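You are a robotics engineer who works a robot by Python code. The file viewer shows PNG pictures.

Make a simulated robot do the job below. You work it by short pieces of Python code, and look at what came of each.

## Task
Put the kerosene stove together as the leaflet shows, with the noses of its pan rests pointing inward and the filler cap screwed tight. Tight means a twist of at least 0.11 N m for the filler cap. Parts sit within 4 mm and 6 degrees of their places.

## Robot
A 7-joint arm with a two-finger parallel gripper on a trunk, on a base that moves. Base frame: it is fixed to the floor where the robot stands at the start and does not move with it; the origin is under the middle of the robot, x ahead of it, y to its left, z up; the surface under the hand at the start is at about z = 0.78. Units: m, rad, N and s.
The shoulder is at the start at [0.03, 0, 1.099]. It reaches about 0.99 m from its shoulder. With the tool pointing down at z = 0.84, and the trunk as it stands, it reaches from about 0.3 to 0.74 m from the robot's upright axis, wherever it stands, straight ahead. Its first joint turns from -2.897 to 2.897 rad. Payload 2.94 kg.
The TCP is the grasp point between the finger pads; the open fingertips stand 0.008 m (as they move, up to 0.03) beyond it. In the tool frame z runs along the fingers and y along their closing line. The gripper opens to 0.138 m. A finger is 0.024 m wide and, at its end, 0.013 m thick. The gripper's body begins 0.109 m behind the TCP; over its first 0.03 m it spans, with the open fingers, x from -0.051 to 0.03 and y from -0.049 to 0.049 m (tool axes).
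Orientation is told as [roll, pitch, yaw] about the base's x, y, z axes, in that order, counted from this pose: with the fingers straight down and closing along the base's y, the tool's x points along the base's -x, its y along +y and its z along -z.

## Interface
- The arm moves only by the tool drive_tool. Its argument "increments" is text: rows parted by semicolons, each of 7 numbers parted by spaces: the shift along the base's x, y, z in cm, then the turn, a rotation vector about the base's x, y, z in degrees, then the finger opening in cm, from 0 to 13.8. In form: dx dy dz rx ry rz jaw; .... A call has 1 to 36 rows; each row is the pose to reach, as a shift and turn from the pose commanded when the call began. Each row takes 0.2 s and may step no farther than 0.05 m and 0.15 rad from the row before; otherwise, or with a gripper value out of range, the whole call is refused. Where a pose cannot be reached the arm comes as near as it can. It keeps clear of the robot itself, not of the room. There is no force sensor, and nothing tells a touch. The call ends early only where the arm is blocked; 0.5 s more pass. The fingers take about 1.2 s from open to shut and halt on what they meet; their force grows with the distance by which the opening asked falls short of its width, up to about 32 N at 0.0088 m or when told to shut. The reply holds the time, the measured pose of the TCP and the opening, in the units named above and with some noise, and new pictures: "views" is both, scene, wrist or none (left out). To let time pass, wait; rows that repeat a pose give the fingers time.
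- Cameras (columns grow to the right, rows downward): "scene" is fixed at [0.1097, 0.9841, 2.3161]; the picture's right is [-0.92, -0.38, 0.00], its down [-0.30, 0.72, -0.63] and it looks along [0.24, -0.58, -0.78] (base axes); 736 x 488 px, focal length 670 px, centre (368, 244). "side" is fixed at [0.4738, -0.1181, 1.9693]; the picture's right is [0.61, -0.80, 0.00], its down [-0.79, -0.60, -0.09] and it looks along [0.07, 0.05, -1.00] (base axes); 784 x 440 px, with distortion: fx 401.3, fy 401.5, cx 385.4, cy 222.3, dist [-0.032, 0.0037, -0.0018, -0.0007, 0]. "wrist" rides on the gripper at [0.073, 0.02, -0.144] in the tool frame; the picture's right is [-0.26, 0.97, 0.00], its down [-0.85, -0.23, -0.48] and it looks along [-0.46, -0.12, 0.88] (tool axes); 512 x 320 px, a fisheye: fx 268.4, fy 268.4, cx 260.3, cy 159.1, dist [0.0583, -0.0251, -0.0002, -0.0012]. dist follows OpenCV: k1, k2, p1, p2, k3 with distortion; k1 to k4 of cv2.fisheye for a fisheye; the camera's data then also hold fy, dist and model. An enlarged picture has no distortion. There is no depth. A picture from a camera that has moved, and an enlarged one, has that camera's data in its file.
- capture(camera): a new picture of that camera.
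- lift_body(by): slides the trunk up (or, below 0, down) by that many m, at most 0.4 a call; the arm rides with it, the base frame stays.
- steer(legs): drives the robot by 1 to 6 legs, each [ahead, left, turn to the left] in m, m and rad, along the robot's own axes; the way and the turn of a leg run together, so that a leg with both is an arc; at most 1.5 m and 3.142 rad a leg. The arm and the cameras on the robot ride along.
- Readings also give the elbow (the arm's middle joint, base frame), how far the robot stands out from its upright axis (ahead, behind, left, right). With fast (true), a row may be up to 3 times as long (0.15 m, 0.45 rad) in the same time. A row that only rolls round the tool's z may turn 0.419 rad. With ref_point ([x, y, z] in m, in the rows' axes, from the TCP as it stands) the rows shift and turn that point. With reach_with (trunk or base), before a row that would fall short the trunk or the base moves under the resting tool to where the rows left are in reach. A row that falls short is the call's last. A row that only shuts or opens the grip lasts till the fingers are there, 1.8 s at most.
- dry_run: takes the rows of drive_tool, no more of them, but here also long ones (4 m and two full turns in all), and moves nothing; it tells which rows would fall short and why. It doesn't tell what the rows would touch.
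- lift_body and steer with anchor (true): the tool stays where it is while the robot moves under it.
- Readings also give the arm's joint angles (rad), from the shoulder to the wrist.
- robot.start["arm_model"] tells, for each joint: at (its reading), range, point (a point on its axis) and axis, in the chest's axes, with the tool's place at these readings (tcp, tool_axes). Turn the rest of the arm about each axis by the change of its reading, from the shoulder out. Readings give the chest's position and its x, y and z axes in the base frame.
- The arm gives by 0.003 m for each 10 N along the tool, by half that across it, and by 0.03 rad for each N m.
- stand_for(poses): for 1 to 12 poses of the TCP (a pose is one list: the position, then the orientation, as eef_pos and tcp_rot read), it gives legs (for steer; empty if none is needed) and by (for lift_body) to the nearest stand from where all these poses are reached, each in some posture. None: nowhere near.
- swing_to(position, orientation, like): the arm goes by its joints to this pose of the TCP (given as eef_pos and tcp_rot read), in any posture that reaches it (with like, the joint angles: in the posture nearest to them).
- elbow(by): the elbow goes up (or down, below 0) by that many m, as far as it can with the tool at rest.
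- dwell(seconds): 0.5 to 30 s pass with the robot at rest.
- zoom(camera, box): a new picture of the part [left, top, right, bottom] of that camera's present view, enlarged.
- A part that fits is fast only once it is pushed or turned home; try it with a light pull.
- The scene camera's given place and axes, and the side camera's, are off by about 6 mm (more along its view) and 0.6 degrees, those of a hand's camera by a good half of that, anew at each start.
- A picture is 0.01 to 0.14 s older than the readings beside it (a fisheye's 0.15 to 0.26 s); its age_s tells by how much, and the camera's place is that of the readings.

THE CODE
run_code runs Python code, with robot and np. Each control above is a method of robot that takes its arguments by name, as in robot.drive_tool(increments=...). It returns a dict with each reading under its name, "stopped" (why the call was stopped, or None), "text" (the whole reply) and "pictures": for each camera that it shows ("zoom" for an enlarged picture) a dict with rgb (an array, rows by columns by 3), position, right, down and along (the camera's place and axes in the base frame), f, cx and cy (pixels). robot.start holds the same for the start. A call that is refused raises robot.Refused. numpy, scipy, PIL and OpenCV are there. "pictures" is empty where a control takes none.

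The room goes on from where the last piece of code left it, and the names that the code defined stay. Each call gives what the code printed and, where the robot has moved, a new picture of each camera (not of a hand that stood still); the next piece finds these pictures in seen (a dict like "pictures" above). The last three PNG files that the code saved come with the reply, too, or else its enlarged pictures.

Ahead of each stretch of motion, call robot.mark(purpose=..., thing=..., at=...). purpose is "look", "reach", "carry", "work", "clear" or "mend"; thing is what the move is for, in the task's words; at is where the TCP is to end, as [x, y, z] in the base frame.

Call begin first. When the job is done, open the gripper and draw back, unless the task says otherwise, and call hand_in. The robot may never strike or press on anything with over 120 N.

Request:
begin()

```text
The code runs in /workdir/runs/start0.
t: 0.0
eef_pos: [0.2268, -0.2576, 1.1337]
tcp_rot: [0.001, 0.001, 0.0]
gripper_width: 0.1378
joint angles: [0.122, -0.215, -0.679, 1.983, -0.138, 1.328, -0.757]
elbow: [-0.0242, -0.013, 1.4565]
trunk travel left (down, up): [-0.319, 0.135]
robot x, y, heading: [-0.0011, -0.0015, 0.002]
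stands out: [0.283, 0.283, 0.283, 0.351]
chest position: [-0.0007, 0.0001, 1.0989]
chest axes: [[1.0, 0.0, 0.0], [0.0, 1.0, 0.0], [0.0, 0.0, 1.0]]
at 0 s; pictures: scene, wrist, side
```

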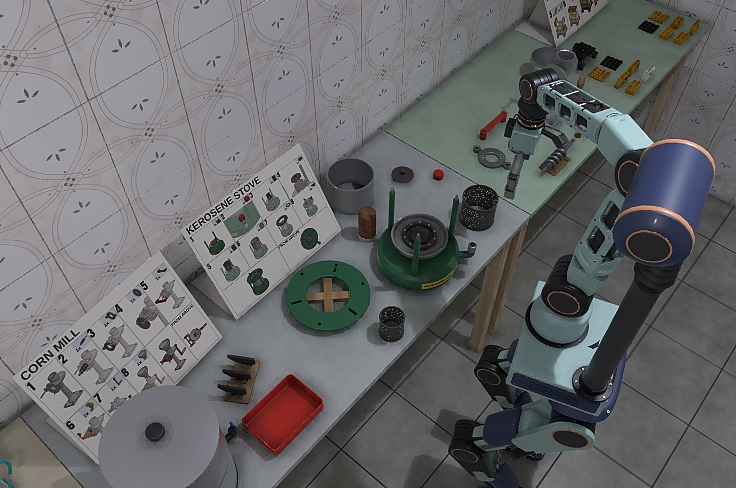

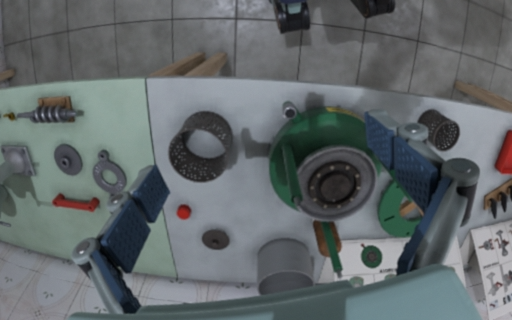

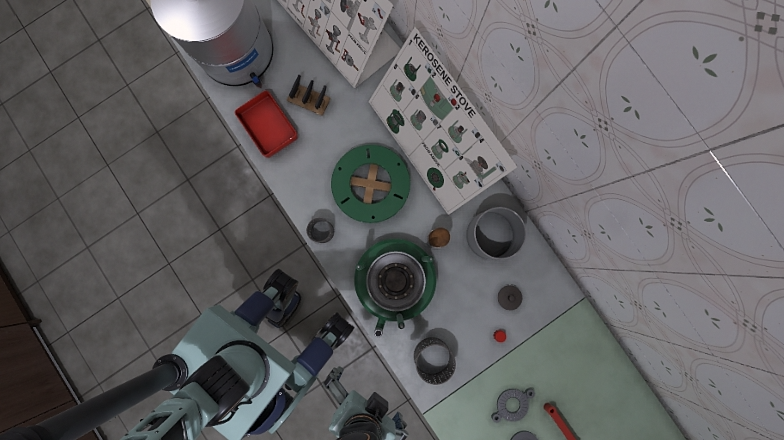

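```python
from PIL import Image
import cv2
def save(p,name):
    Image.fromarray(np.asarray(p['rgb']).astype(np.uint8)).save(name)
print(robot.start.keys())
print(robot.start['arm_model'])
r=robot.zoom(camera='scene',box=[175,140,345,320]); save(r['pictures']['zoom'],'a.png'); print(r['text']); print({k:v for k,v in r['pictures']['zoom'].items() if k!='rgb'}, r['pictures']['zoom']['rgb'].shape)
r=robot.zoom(camera='side',box=[360,20,530,220]); save(r['pictures']['zoom'],'b.png')
```

```text
dict_keys(['stopped', 'text', 't', 'eef_pos', 'tcp_rot', 'gripper_width', 'joint angles', 'elbow', 'trunk travel left (down, up)', 'robot x, y, heading', 'stands out', 'chest position', 'chest axes', 'pictures', 'arm_model'])
{'at': [0.12252, -0.2138, -0.67946, 1.98304, -0.13736, 1.32767, -0.75747], 'range': [[-2.86234, 2.86234], [-1.46608, 2.05949], [-2.56563, 2.56563], [0.03491, 2.56563], [-2.86234, 2.86234], [-2.00713, 2.00713], [-3.00197, 3.00197]], 'point': [[0.03, 0.0, -0.14], [0.03, 0.0, 0.0], [0.0073, 0.0028, 0.1055], [-0.0227, -0.0152, 0.3574], [0.059, -0.0989, 0.3634], [0.2269, -0.2576, 0.3062], [0.2269, -0.2576, 0.2362]], 'axis': [[0.0, 0.0, -1.0], [0.1222, 0.9925, 0.0], [-0.2107, 0.0259, 0.9772], [0.7045, 0.6971, 0.1334], [0.7053, -0.6669, -0.2403], [0.6871, 0.7266, 0.0004], [0.0006, -0.0001, -1.0]], 'slides': [False, False, False, False, False, False, False], 'tcp': [0.2271, -0.2576, 0.0342], 'tool_axes': [[-1.0, -0.0001, -0.0006], [-0.0001, 1.0, -0.0001], [0.0006, -0.0001, -1.0]]}
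2.71 times; it has an f, cx and cy of its own
{'position': array([0.1097, 0.9841, 2.3161]), 'right': array([-0.9234, -0.3837,  0.    ]), 'down': array([-0.2987,  0.7187, -0.6279]), 'along': array([ 0.2409, -0.5798, -0.7783]), 'f': 1817.5, 'cx': 660.8, 'cy': 282.0, 'age_s': 0.026} (488, 736, 3)
at 0 s; pictures: a.png, b.png
```

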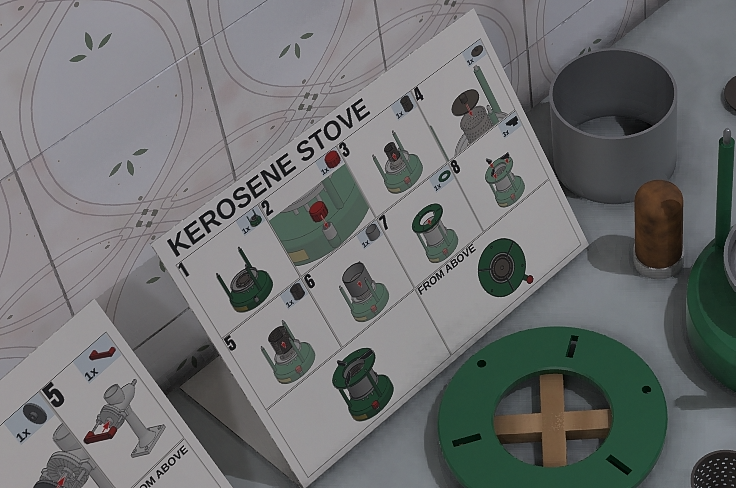

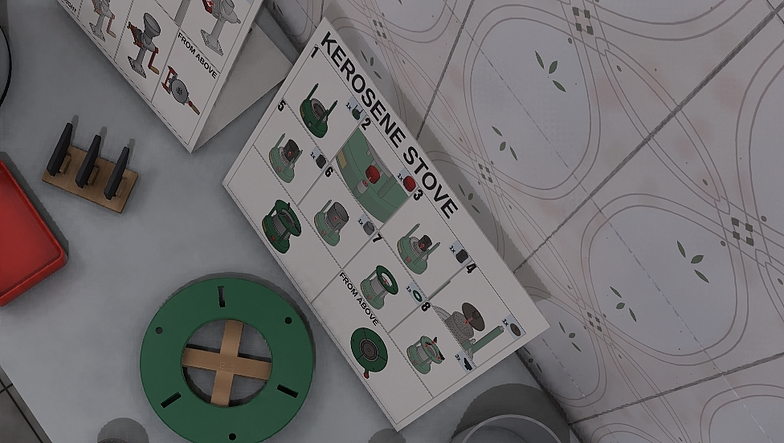

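```python
def zoom(cam,box):
    return robot.zoom(camera=cam,box=[float(b) for b in box])['pictures']['zoom']
def proj(p,X):
    X=np.asarray(X,float); d=X-np.asarray(p['position'])
    x=d@np.asarray(p['right']); y=d@np.asarray(p['down']); z=d@np.asarray(p['along'])
    if 'dist' in p and p.get('dist') is not None:
        D=np.asarray(p['dist'],float)
        a=x/z;b=y/z
        if 'fish' in str(p.get('model')):
            r=np.hypot(x,y); th=np.arctan2(r,z)
            td=th*(1+D[0]*th**2+D[1]*th**4+D[2]*th**6+D[3]*th**8)
            a=x/np.maximum(r,1e-9)*td; b=y/np.maximum(r,1e-9)*td
        else:
            r2=a*a+b*b; k=1+D[0]*r2+D[1]*r2**2+D[4]*r2**3
            a,b=a*k+2*D[2]*a*b+D[3]*(r2+2*a*a), b*k+D[2]*(r2+2*b*b)+2*D[3]*a*b
        return np.stack([p['f']*a+p['cx'],p.get('fy',p['f'])*b+p['cy']],-1)
    return np.stack([p['f']*x/z+p['cx'],p['f']*y/z+p['cy']],-1)
def ray(p,uv):
    u,v=uv
    a=(u-p['cx'])/p['f']; b=(v-p['cy'])/p.get('fy',p['f'])
    if 'dist' in p and p.get('dist') is not None:
        D=np.asarray(p['dist'],float); pt=np.array([[[a,b]]],float)
        if 'fish' in str(p.get('model')):
            a,b=cv2.fisheye.undistortPoints(pt,np.eye(3),D[:4])[0,0]
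        else:
            a,b=cv2.undistortPoints(pt,np.eye(3),D)[0,0]
    d=a*np.asarray(p['right'])+b*np.asarray(p['down'])+np.asarray(p['along'])
    return np.asarray(p['position'],float),d/np.linalg.norm(d)
def onz(p,uv,z):
    o,d=ray(p,uv); return o+d*(z-o[2])/d[2]
def tri(*obs):
    A=np.zeros((3,3));b=np.zeros(3);L=[]
    for p,uv in obs:
        o,d=ray(p,uv);M=np.eye(3)-np.outer(d,d);A+=M;b+=M@o;L.append((o,M))
    X=np.linalg.solve(A,b)
    return X,[np.linalg.norm(M@(X-o)) for o,M in L]
np.set_printoptions(precision=4,suppress=True,linewidth=160)
S0=robot.start['pictures']
for k in S0: print(k,{a:b for a,b in S0[k].items() if a!='rgb'})
Q=[tri((S0['scene'],a),(S0['side'],b)) for a,b in [((180,229),(416,27)),((299,144),(516,166)),((340,231),(448,213)),((236,319),(369,102))]]
for q in Q: print(q)
Q=[q[0] for q in Q]
def mosaic(cam,box,n,m):
    l,t,r,b=box; out=[]
    for i in range(n):
        for j in range(m):
            out.append(zoom(cam,[l+(r-l)*i/n-3,t+(b-t)*j/m-3,l+(r-l)*(i+1)/n+3,t+(b-t)*(j+1)/m+3]))
    return out
def sample(ps,X):
    acc=np.zeros(X.shape[:2]+(3,));w=np.zeros(X.shape[:2]+(1,))
    for p in ps:
        uv=proj(p,X).astype(np.float32); H,W=p['rgb'].shape[:2]
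        im=cv2.remap(np.asarray(p['rgb']),uv[...,0],uv[...,1],cv2.INTER_CUBIC)
        ok=((uv[...,0]>2)&(uv[...,0]<W-3)&(uv[...,1]>2)&(uv[...,1]<H-3))[...,None]
        acc+=im*ok;w+=ok
    return (acc/np.maximum(w,1)).astype(np.uint8)
u=np.linspace(-.03,1.03,1500)[None,:,None];v=np.linspace(-.03,1.03,1000)[:,None,None]
X=(Q[0]*(1-u)+Q[1]*u)*(1-v)+(Q[3]*(1-u)+Q[2]*u)*v
ms=mosaic('scene',[175,140,345,322],2,3)
Image.fromarray(np.clip(sample(ms,X)*1.4,0,255).astype(np.uint8)).save('a.png')
ms2=mosaic('side',[362,20,522,220],2,3)
Image.fromarray(np.clip(sample(ms2,X)*1.4,0,255).astype(np.uint8)).save('b.png')
```

```text
scene {'position': array([0.1097, 0.9841, 2.3161]), 'right': array([-0.9234, -0.3837,  0.    ]), 'down': array([-0.2987,  0.7187, -0.6279]), 'along': array([ 0.2409, -0.5798, -0.7783]), 'f': 670.4, 'cx': 368.0, 'cy': 244.0, 'age_s': 0.026}
wrist {'position': array([ 0.156 , -0.2373,  1.2767]), 'right': array([ 0.2614,  0.9652, -0.0004]), 'down': array([ 0.8486, -0.2296,  0.4767]), 'along': array([ 0.46  , -0.1249, -0.8791]), 'f': 268.4, 'cx': 260.3, 'cy': 159.1, 'fy': 268.4, 'dist': array([ 0.0583, -0.0251, -0.0002, -0.0012]), 'model': 'fisheye', 'age_s': 0.173}
side {'position': array([ 0.4738, -0.1181,  1.9693]), 'right': array([ 0.6055, -0.7959,  0.    ]), 'down': array([-0.7927, -0.603 , -0.0893]), 'along': array([ 0.0711,  0.0541, -0.996 ]), 'f': 401.3, 'cx': 385.4, 'cy': 222.3, 'fy': 401.5, 'dist': array([-0.032 ,  0.0037, -0.0018, -0.0007,  0.    ]), 'model': 'radial', 'age_s': 0.017}
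(array([0.9654, 0.1635, 1.0331]), [np.float64(0.004496017993758156), np.float64(0.004496017993758171)])
(array([ 0.832 , -0.235 ,  1.0278]), [np.float64(0.005688952452225154), np.float64(0.005688952452224996)])
(array([ 0.693 , -0.1875,  0.7616]), [np.float64(0.004438412145053691), np.float64(0.0044384121450535335)])
(array([0.8222, 0.212 , 0.7702]), [np.float64(0.003062003095042392), np.float64(0.003062003095042397)])
at 0 s; pictures: a.png, b.png
```

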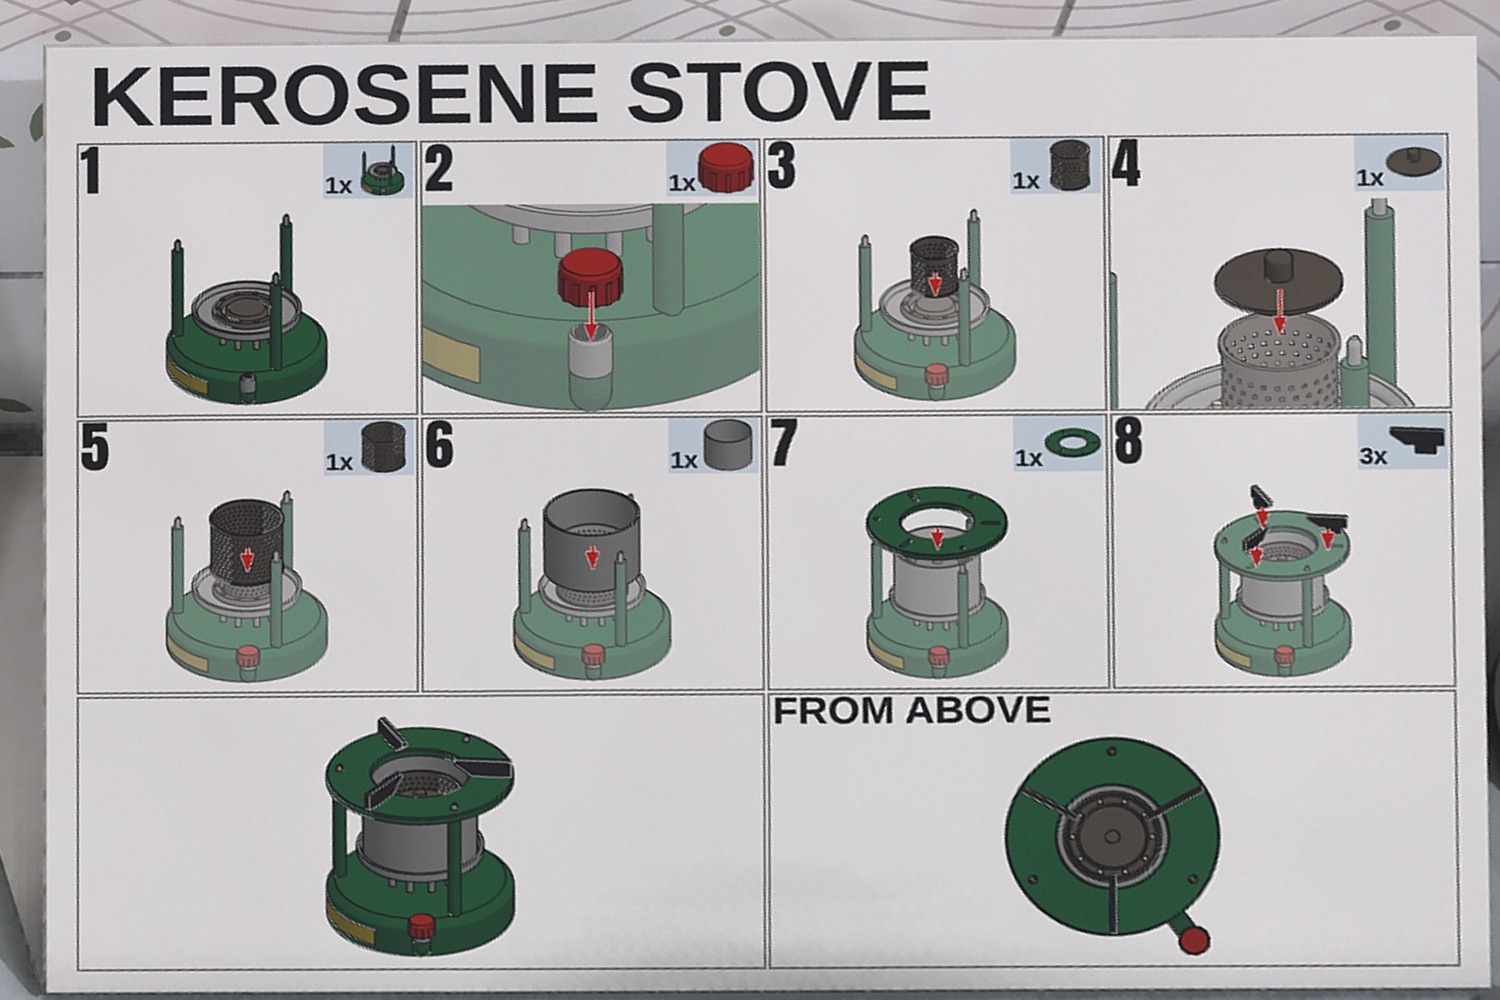

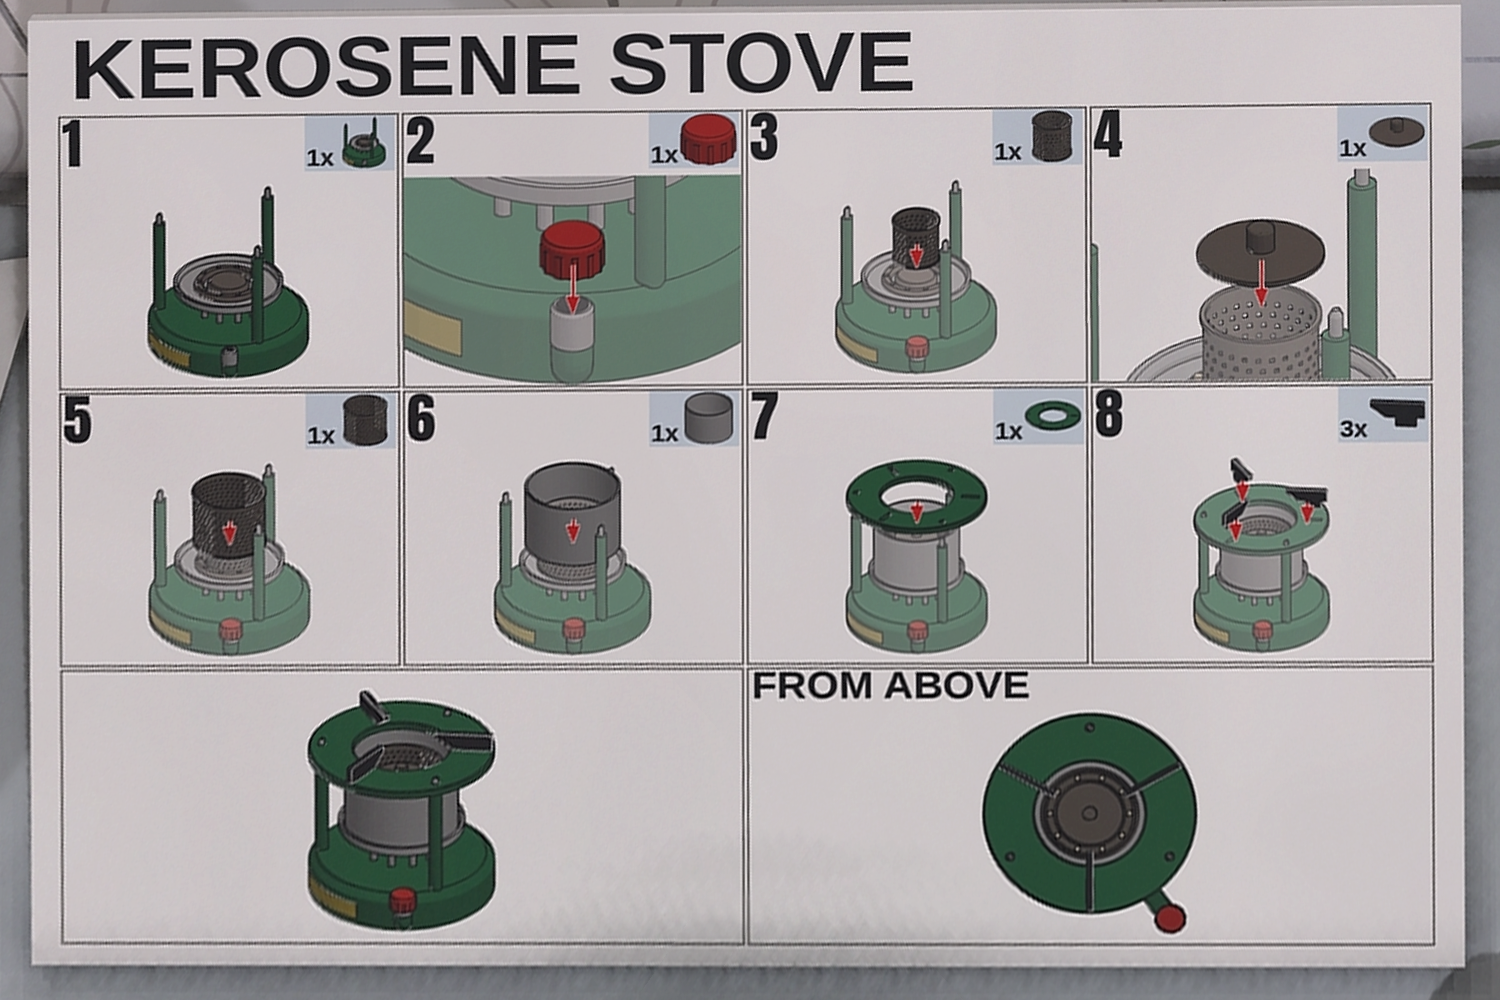

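```python
def br(p,g=1.5):
    a=np.asarray(p['rgb'] if isinstance(p,dict) else p).astype(float)/255
    return (np.clip(a,0,1)**(1/g)*255).astype(np.uint8)
def show(p,name,s=2,g=1.4,grid=0,pts=None,crop=None):
    im=br(p,g); im=cv2.resize(im,None,fx=s,fy=s,interpolation=cv2.INTER_CUBIC)
    if pts is not None:
        for item in pts:
            P,c=item
            for uv in np.atleast_2d(proj(p,P)):
                cv2.circle(im,(int(round(((uv[0]+.5)*s-.5)*16)),int(round(((uv[1]+.5)*s-.5)*16))),16,c,-1,cv2.LINE_AA,4)
    if crop is not None:
        l,t,r,b=[int(c*s) for c in crop]; im=im[t:b,l:r]
    if name: Image.fromarray(im).save(name)
    return im
Z={}
Z['sc_st']=zoom('scene',[360,180,490,300]); Z['si_st']=zoom('side',[335,232,460,345]); Z['wr_st']=zoom('wrist',[240,85,400,245])
show(Z['sc_st'],'a.png');show(Z['si_st'],'b.png');show(Z['wr_st'],'c.png')
```

```text
at 0 s; pictures: a.png, b.png, c.png
```

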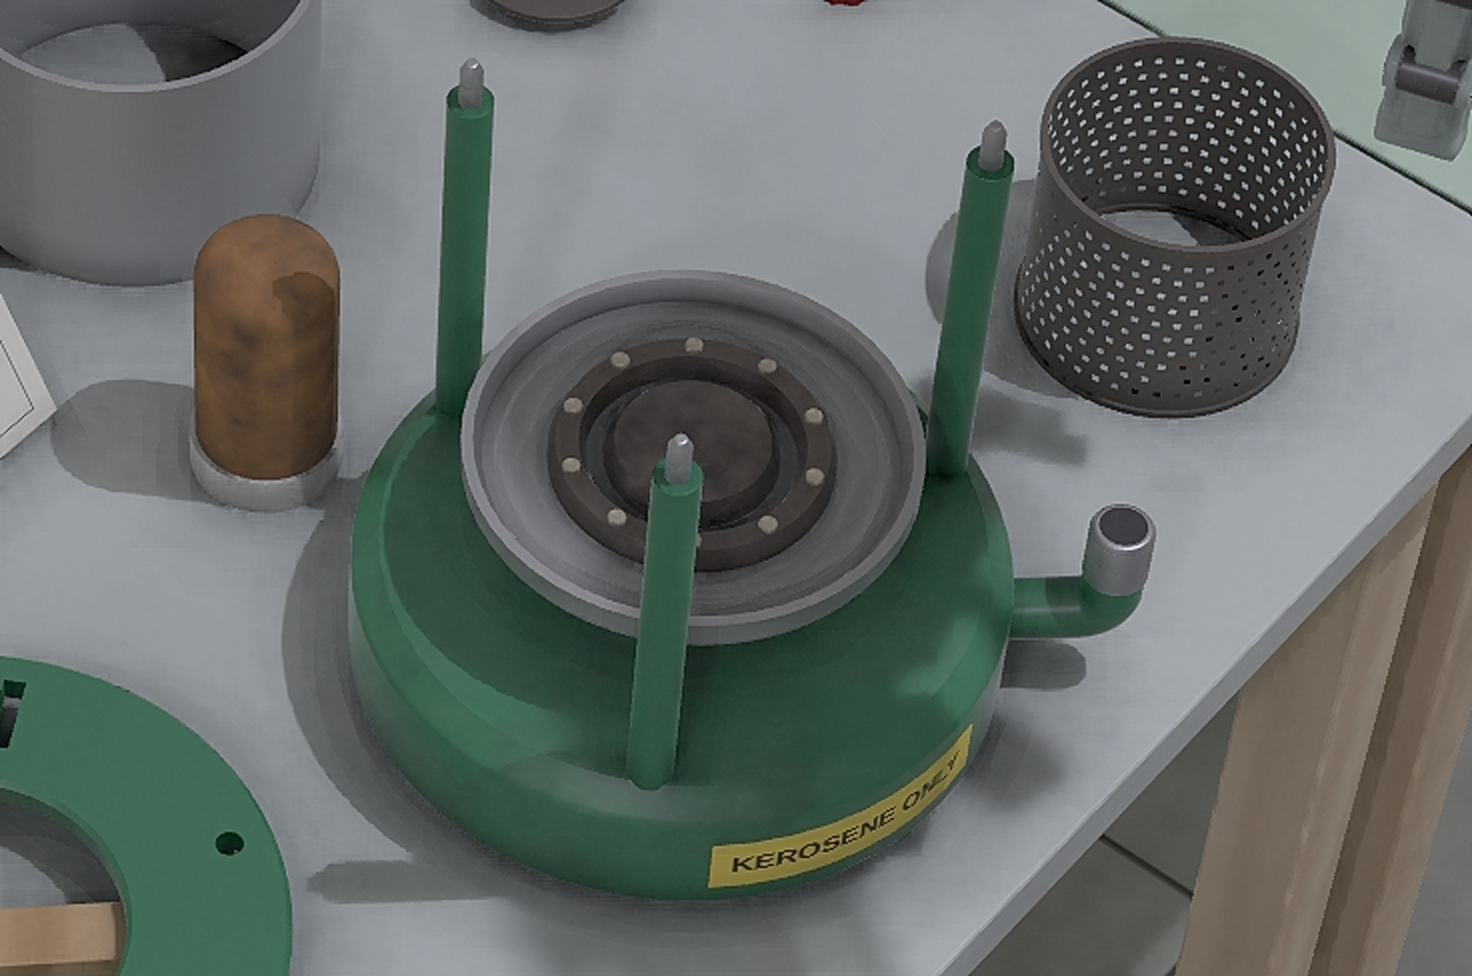

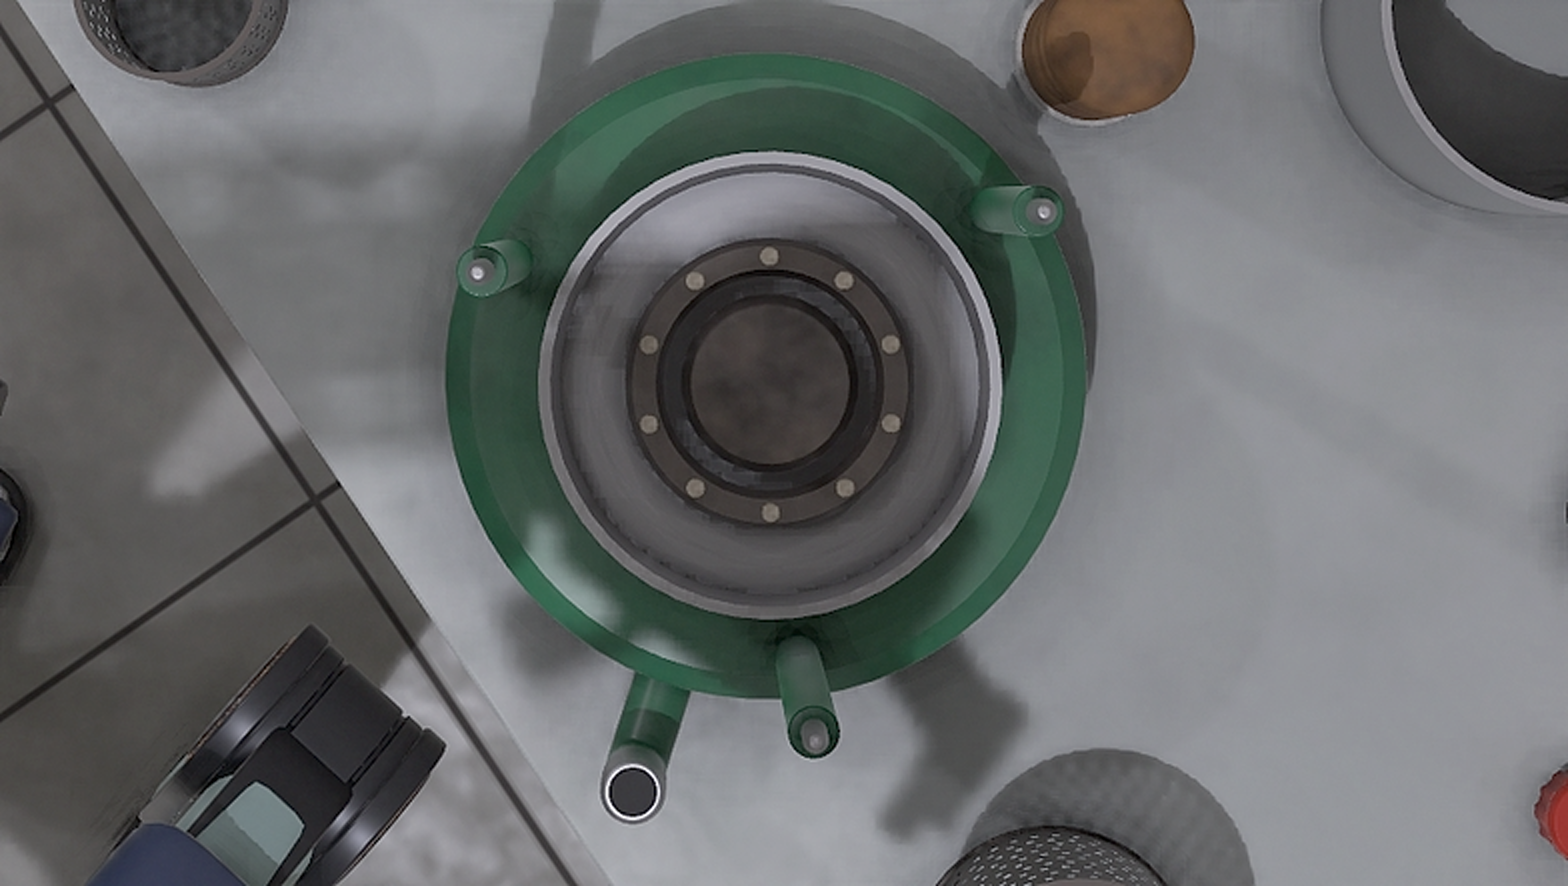

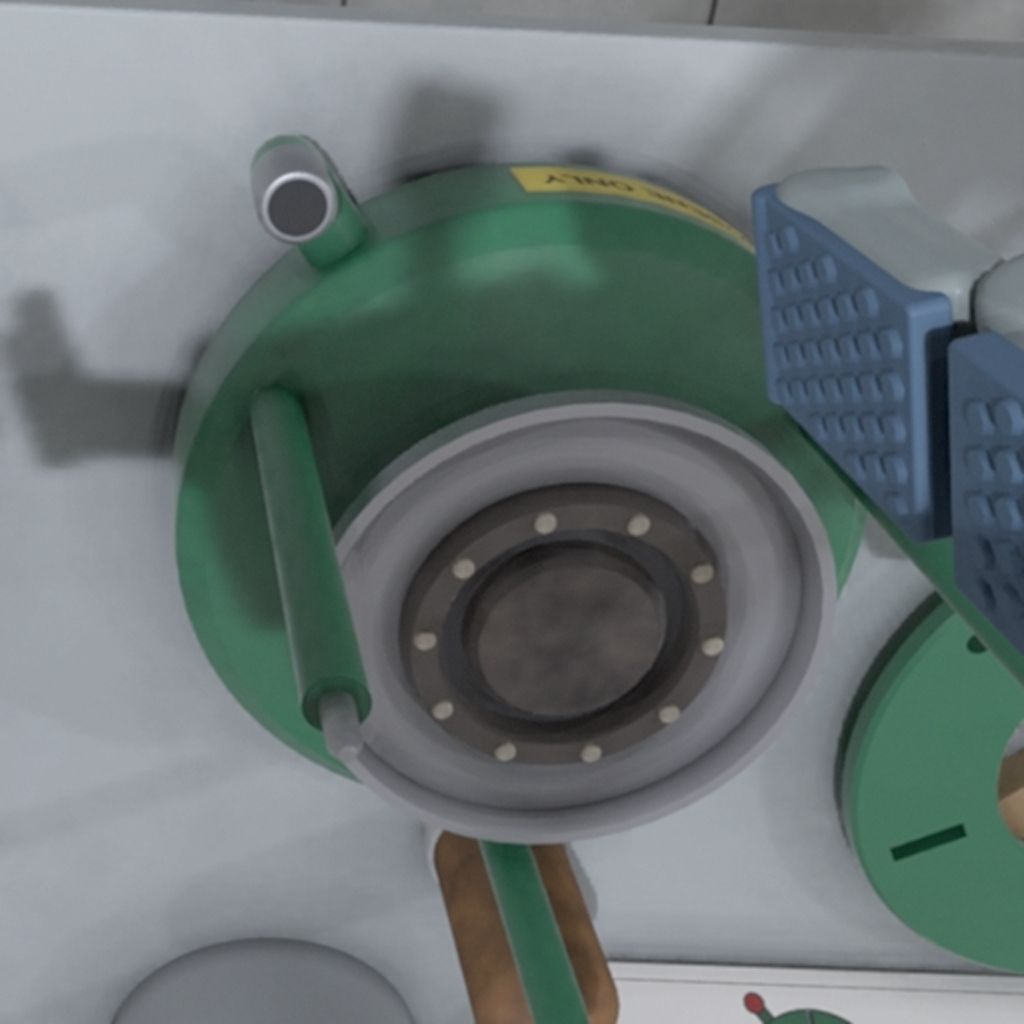

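```python
Z['sc_r']=zoom('scene',[320,140,460,230]); Z['si_r']=zoom('side',[400,275,560,395]); Z['wr_r']=zoom('wrist',[150,100,330,300])
for k in ['sc_r','si_r','wr_r','wr_st']: print(k,Z[k]['rgb'].shape,{a:b for a,b in Z[k].items() if a!='rgb'})
show(Z['sc_r'],'a.png');show(Z['si_r'],'b.png');show(Z['wr_r'],'c.png')
```

```text
sc_r (488, 736, 3) {'position': array([0.1097, 0.9841, 2.3161]), 'right': array([-0.9234, -0.3837,  0.    ]), 'down': array([-0.2987,  0.7187, -0.6279]), 'along': array([ 0.2409, -0.5798, -0.7783]), 'f': 3524.3, 'cx': 252.3, 'cy': 554.2, 'age_s': 0.026}
si_r (443, 784, 3) {'position': array([ 0.4738, -0.1181,  1.9693]), 'right': array([ 0.6055, -0.7959,  0.    ]), 'down': array([-0.7927, -0.603 , -0.0893]), 'along': array([ 0.0711,  0.0541, -0.996 ]), 'f': 1450.7, 'cx': 45.3, 'cy': -190.6, 'age_s': 0.017}
wr_r (512, 512, 3) {'position': array([ 0.156 , -0.2373,  1.2767]), 'right': array([ 0.2614,  0.9652, -0.0004]), 'down': array([ 0.8486, -0.2296,  0.4767]), 'along': array([ 0.46  , -0.1249, -0.8791]), 'f': 611.3, 'cx': 312.0, 'cy': 143.2, 'age_s': 0.173}
wr_st (512, 512, 3) {'position': array([ 0.156 , -0.2373,  1.2767]), 'right': array([ 0.2614,  0.9652, -0.0004]), 'down': array([ 0.8486, -0.2296,  0.4767]), 'along': array([ 0.46  , -0.1249, -0.8791]), 'f': 770.0, 'cx': 61.3, 'cy': 235.9, 'age_s': 0.173}
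at 0 s; pictures: a.png, b.png, c.png
```

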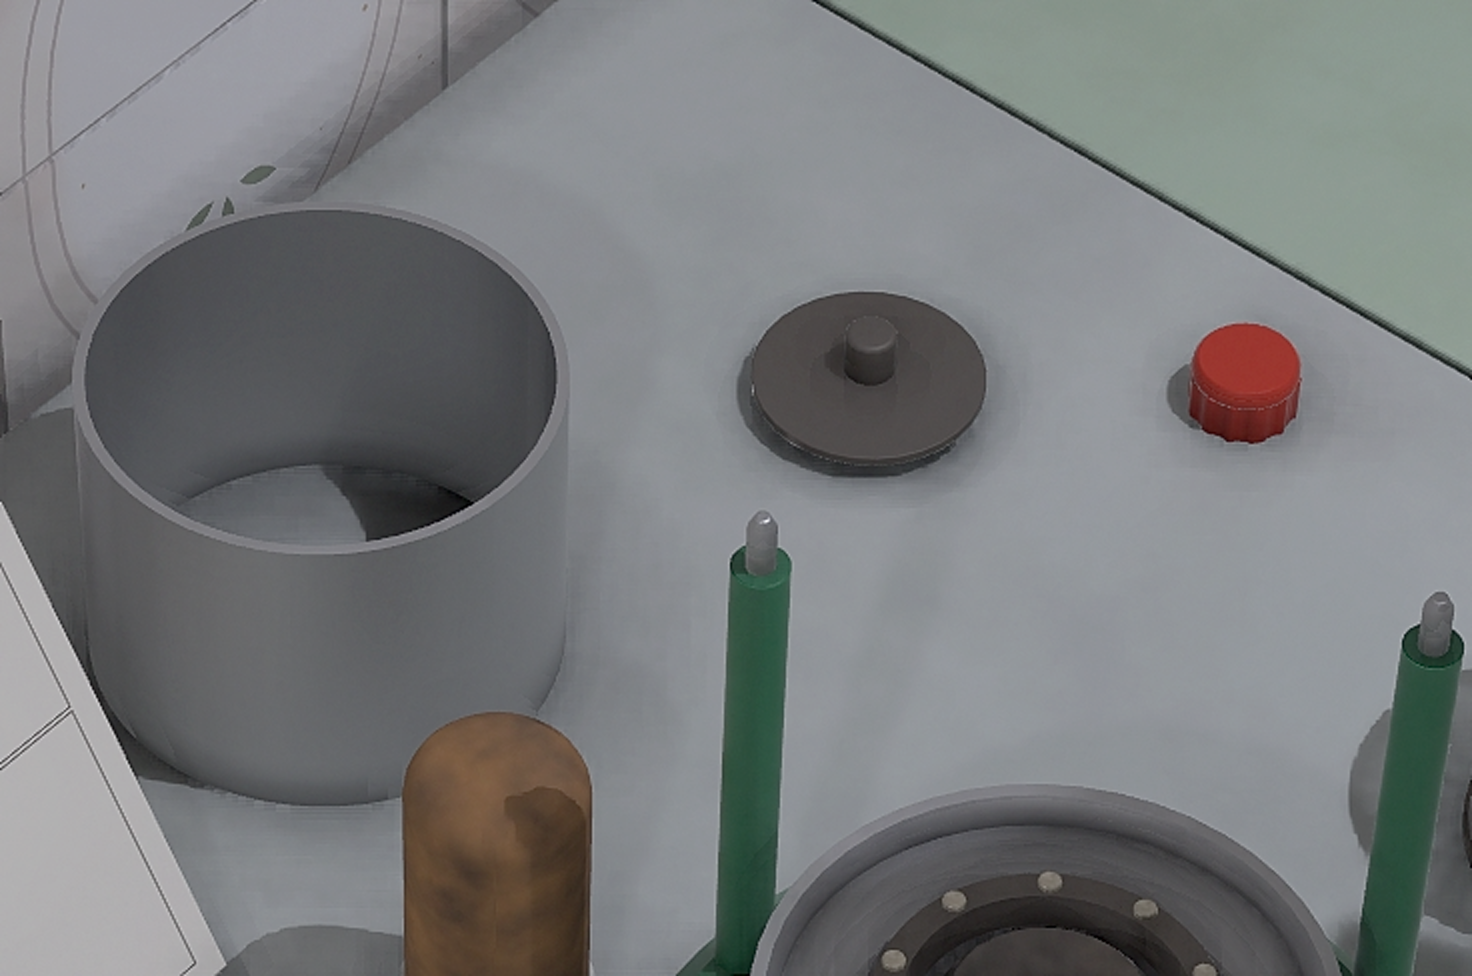

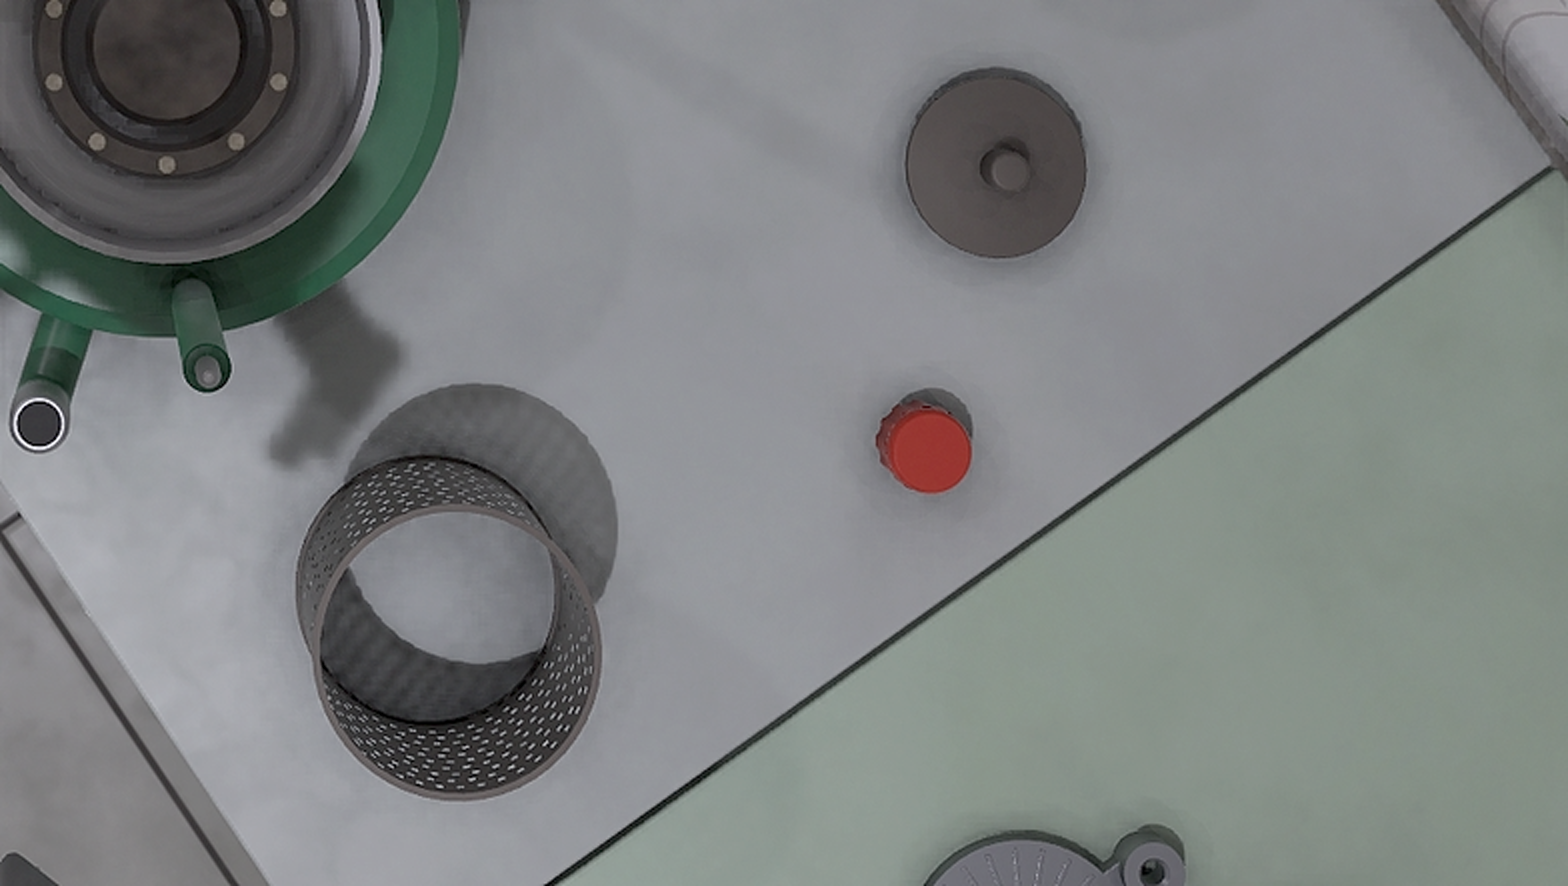

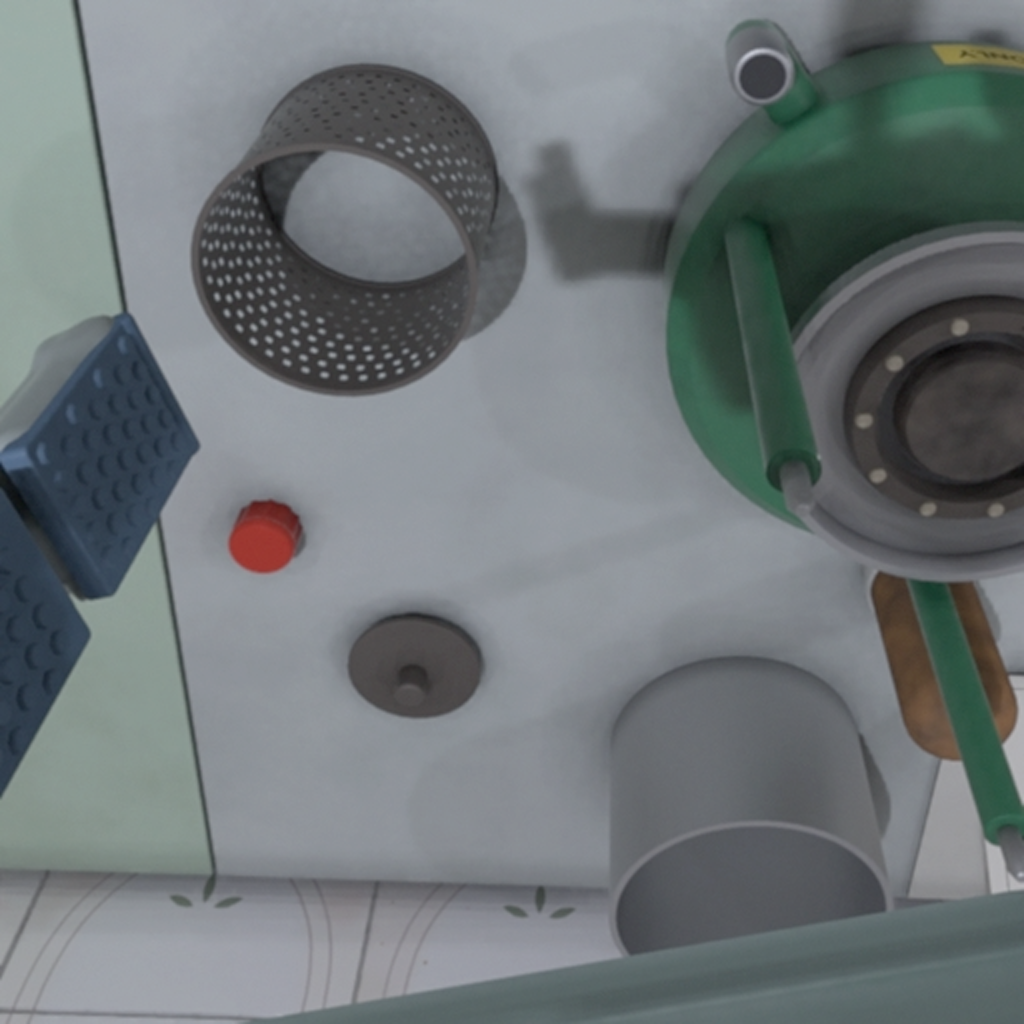

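```python
Z['sc_l']=zoom('scene',[275,252,415,348]); Z['si_l']=zoom('side',[290,135,430,250]); Z['sc_p']=zoom('scene',[200,340,280,410]);Z['si_p']=zoom('side',[270,65,350,125])
show(Z['sc_l'],'a.png');show(Z['si_l'],'b.png')
a=show(Z['sc_p'],None,s=2);b=show(Z['si_p'],None,s=2)
W=max(a.shape[1],b.shape[1]); pad=lambda x:np.pad(x,((0,0),(0,W-x.shape[1]),(0,0)))
Image.fromarray(np.vstack([pad(a),pad(b)])).save('c.png'); print(a.shape,b.shape)
```

```text
(976, 1472, 3) (886, 1568, 3)
at 0 s; pictures: a.png, b.png, c.png
```

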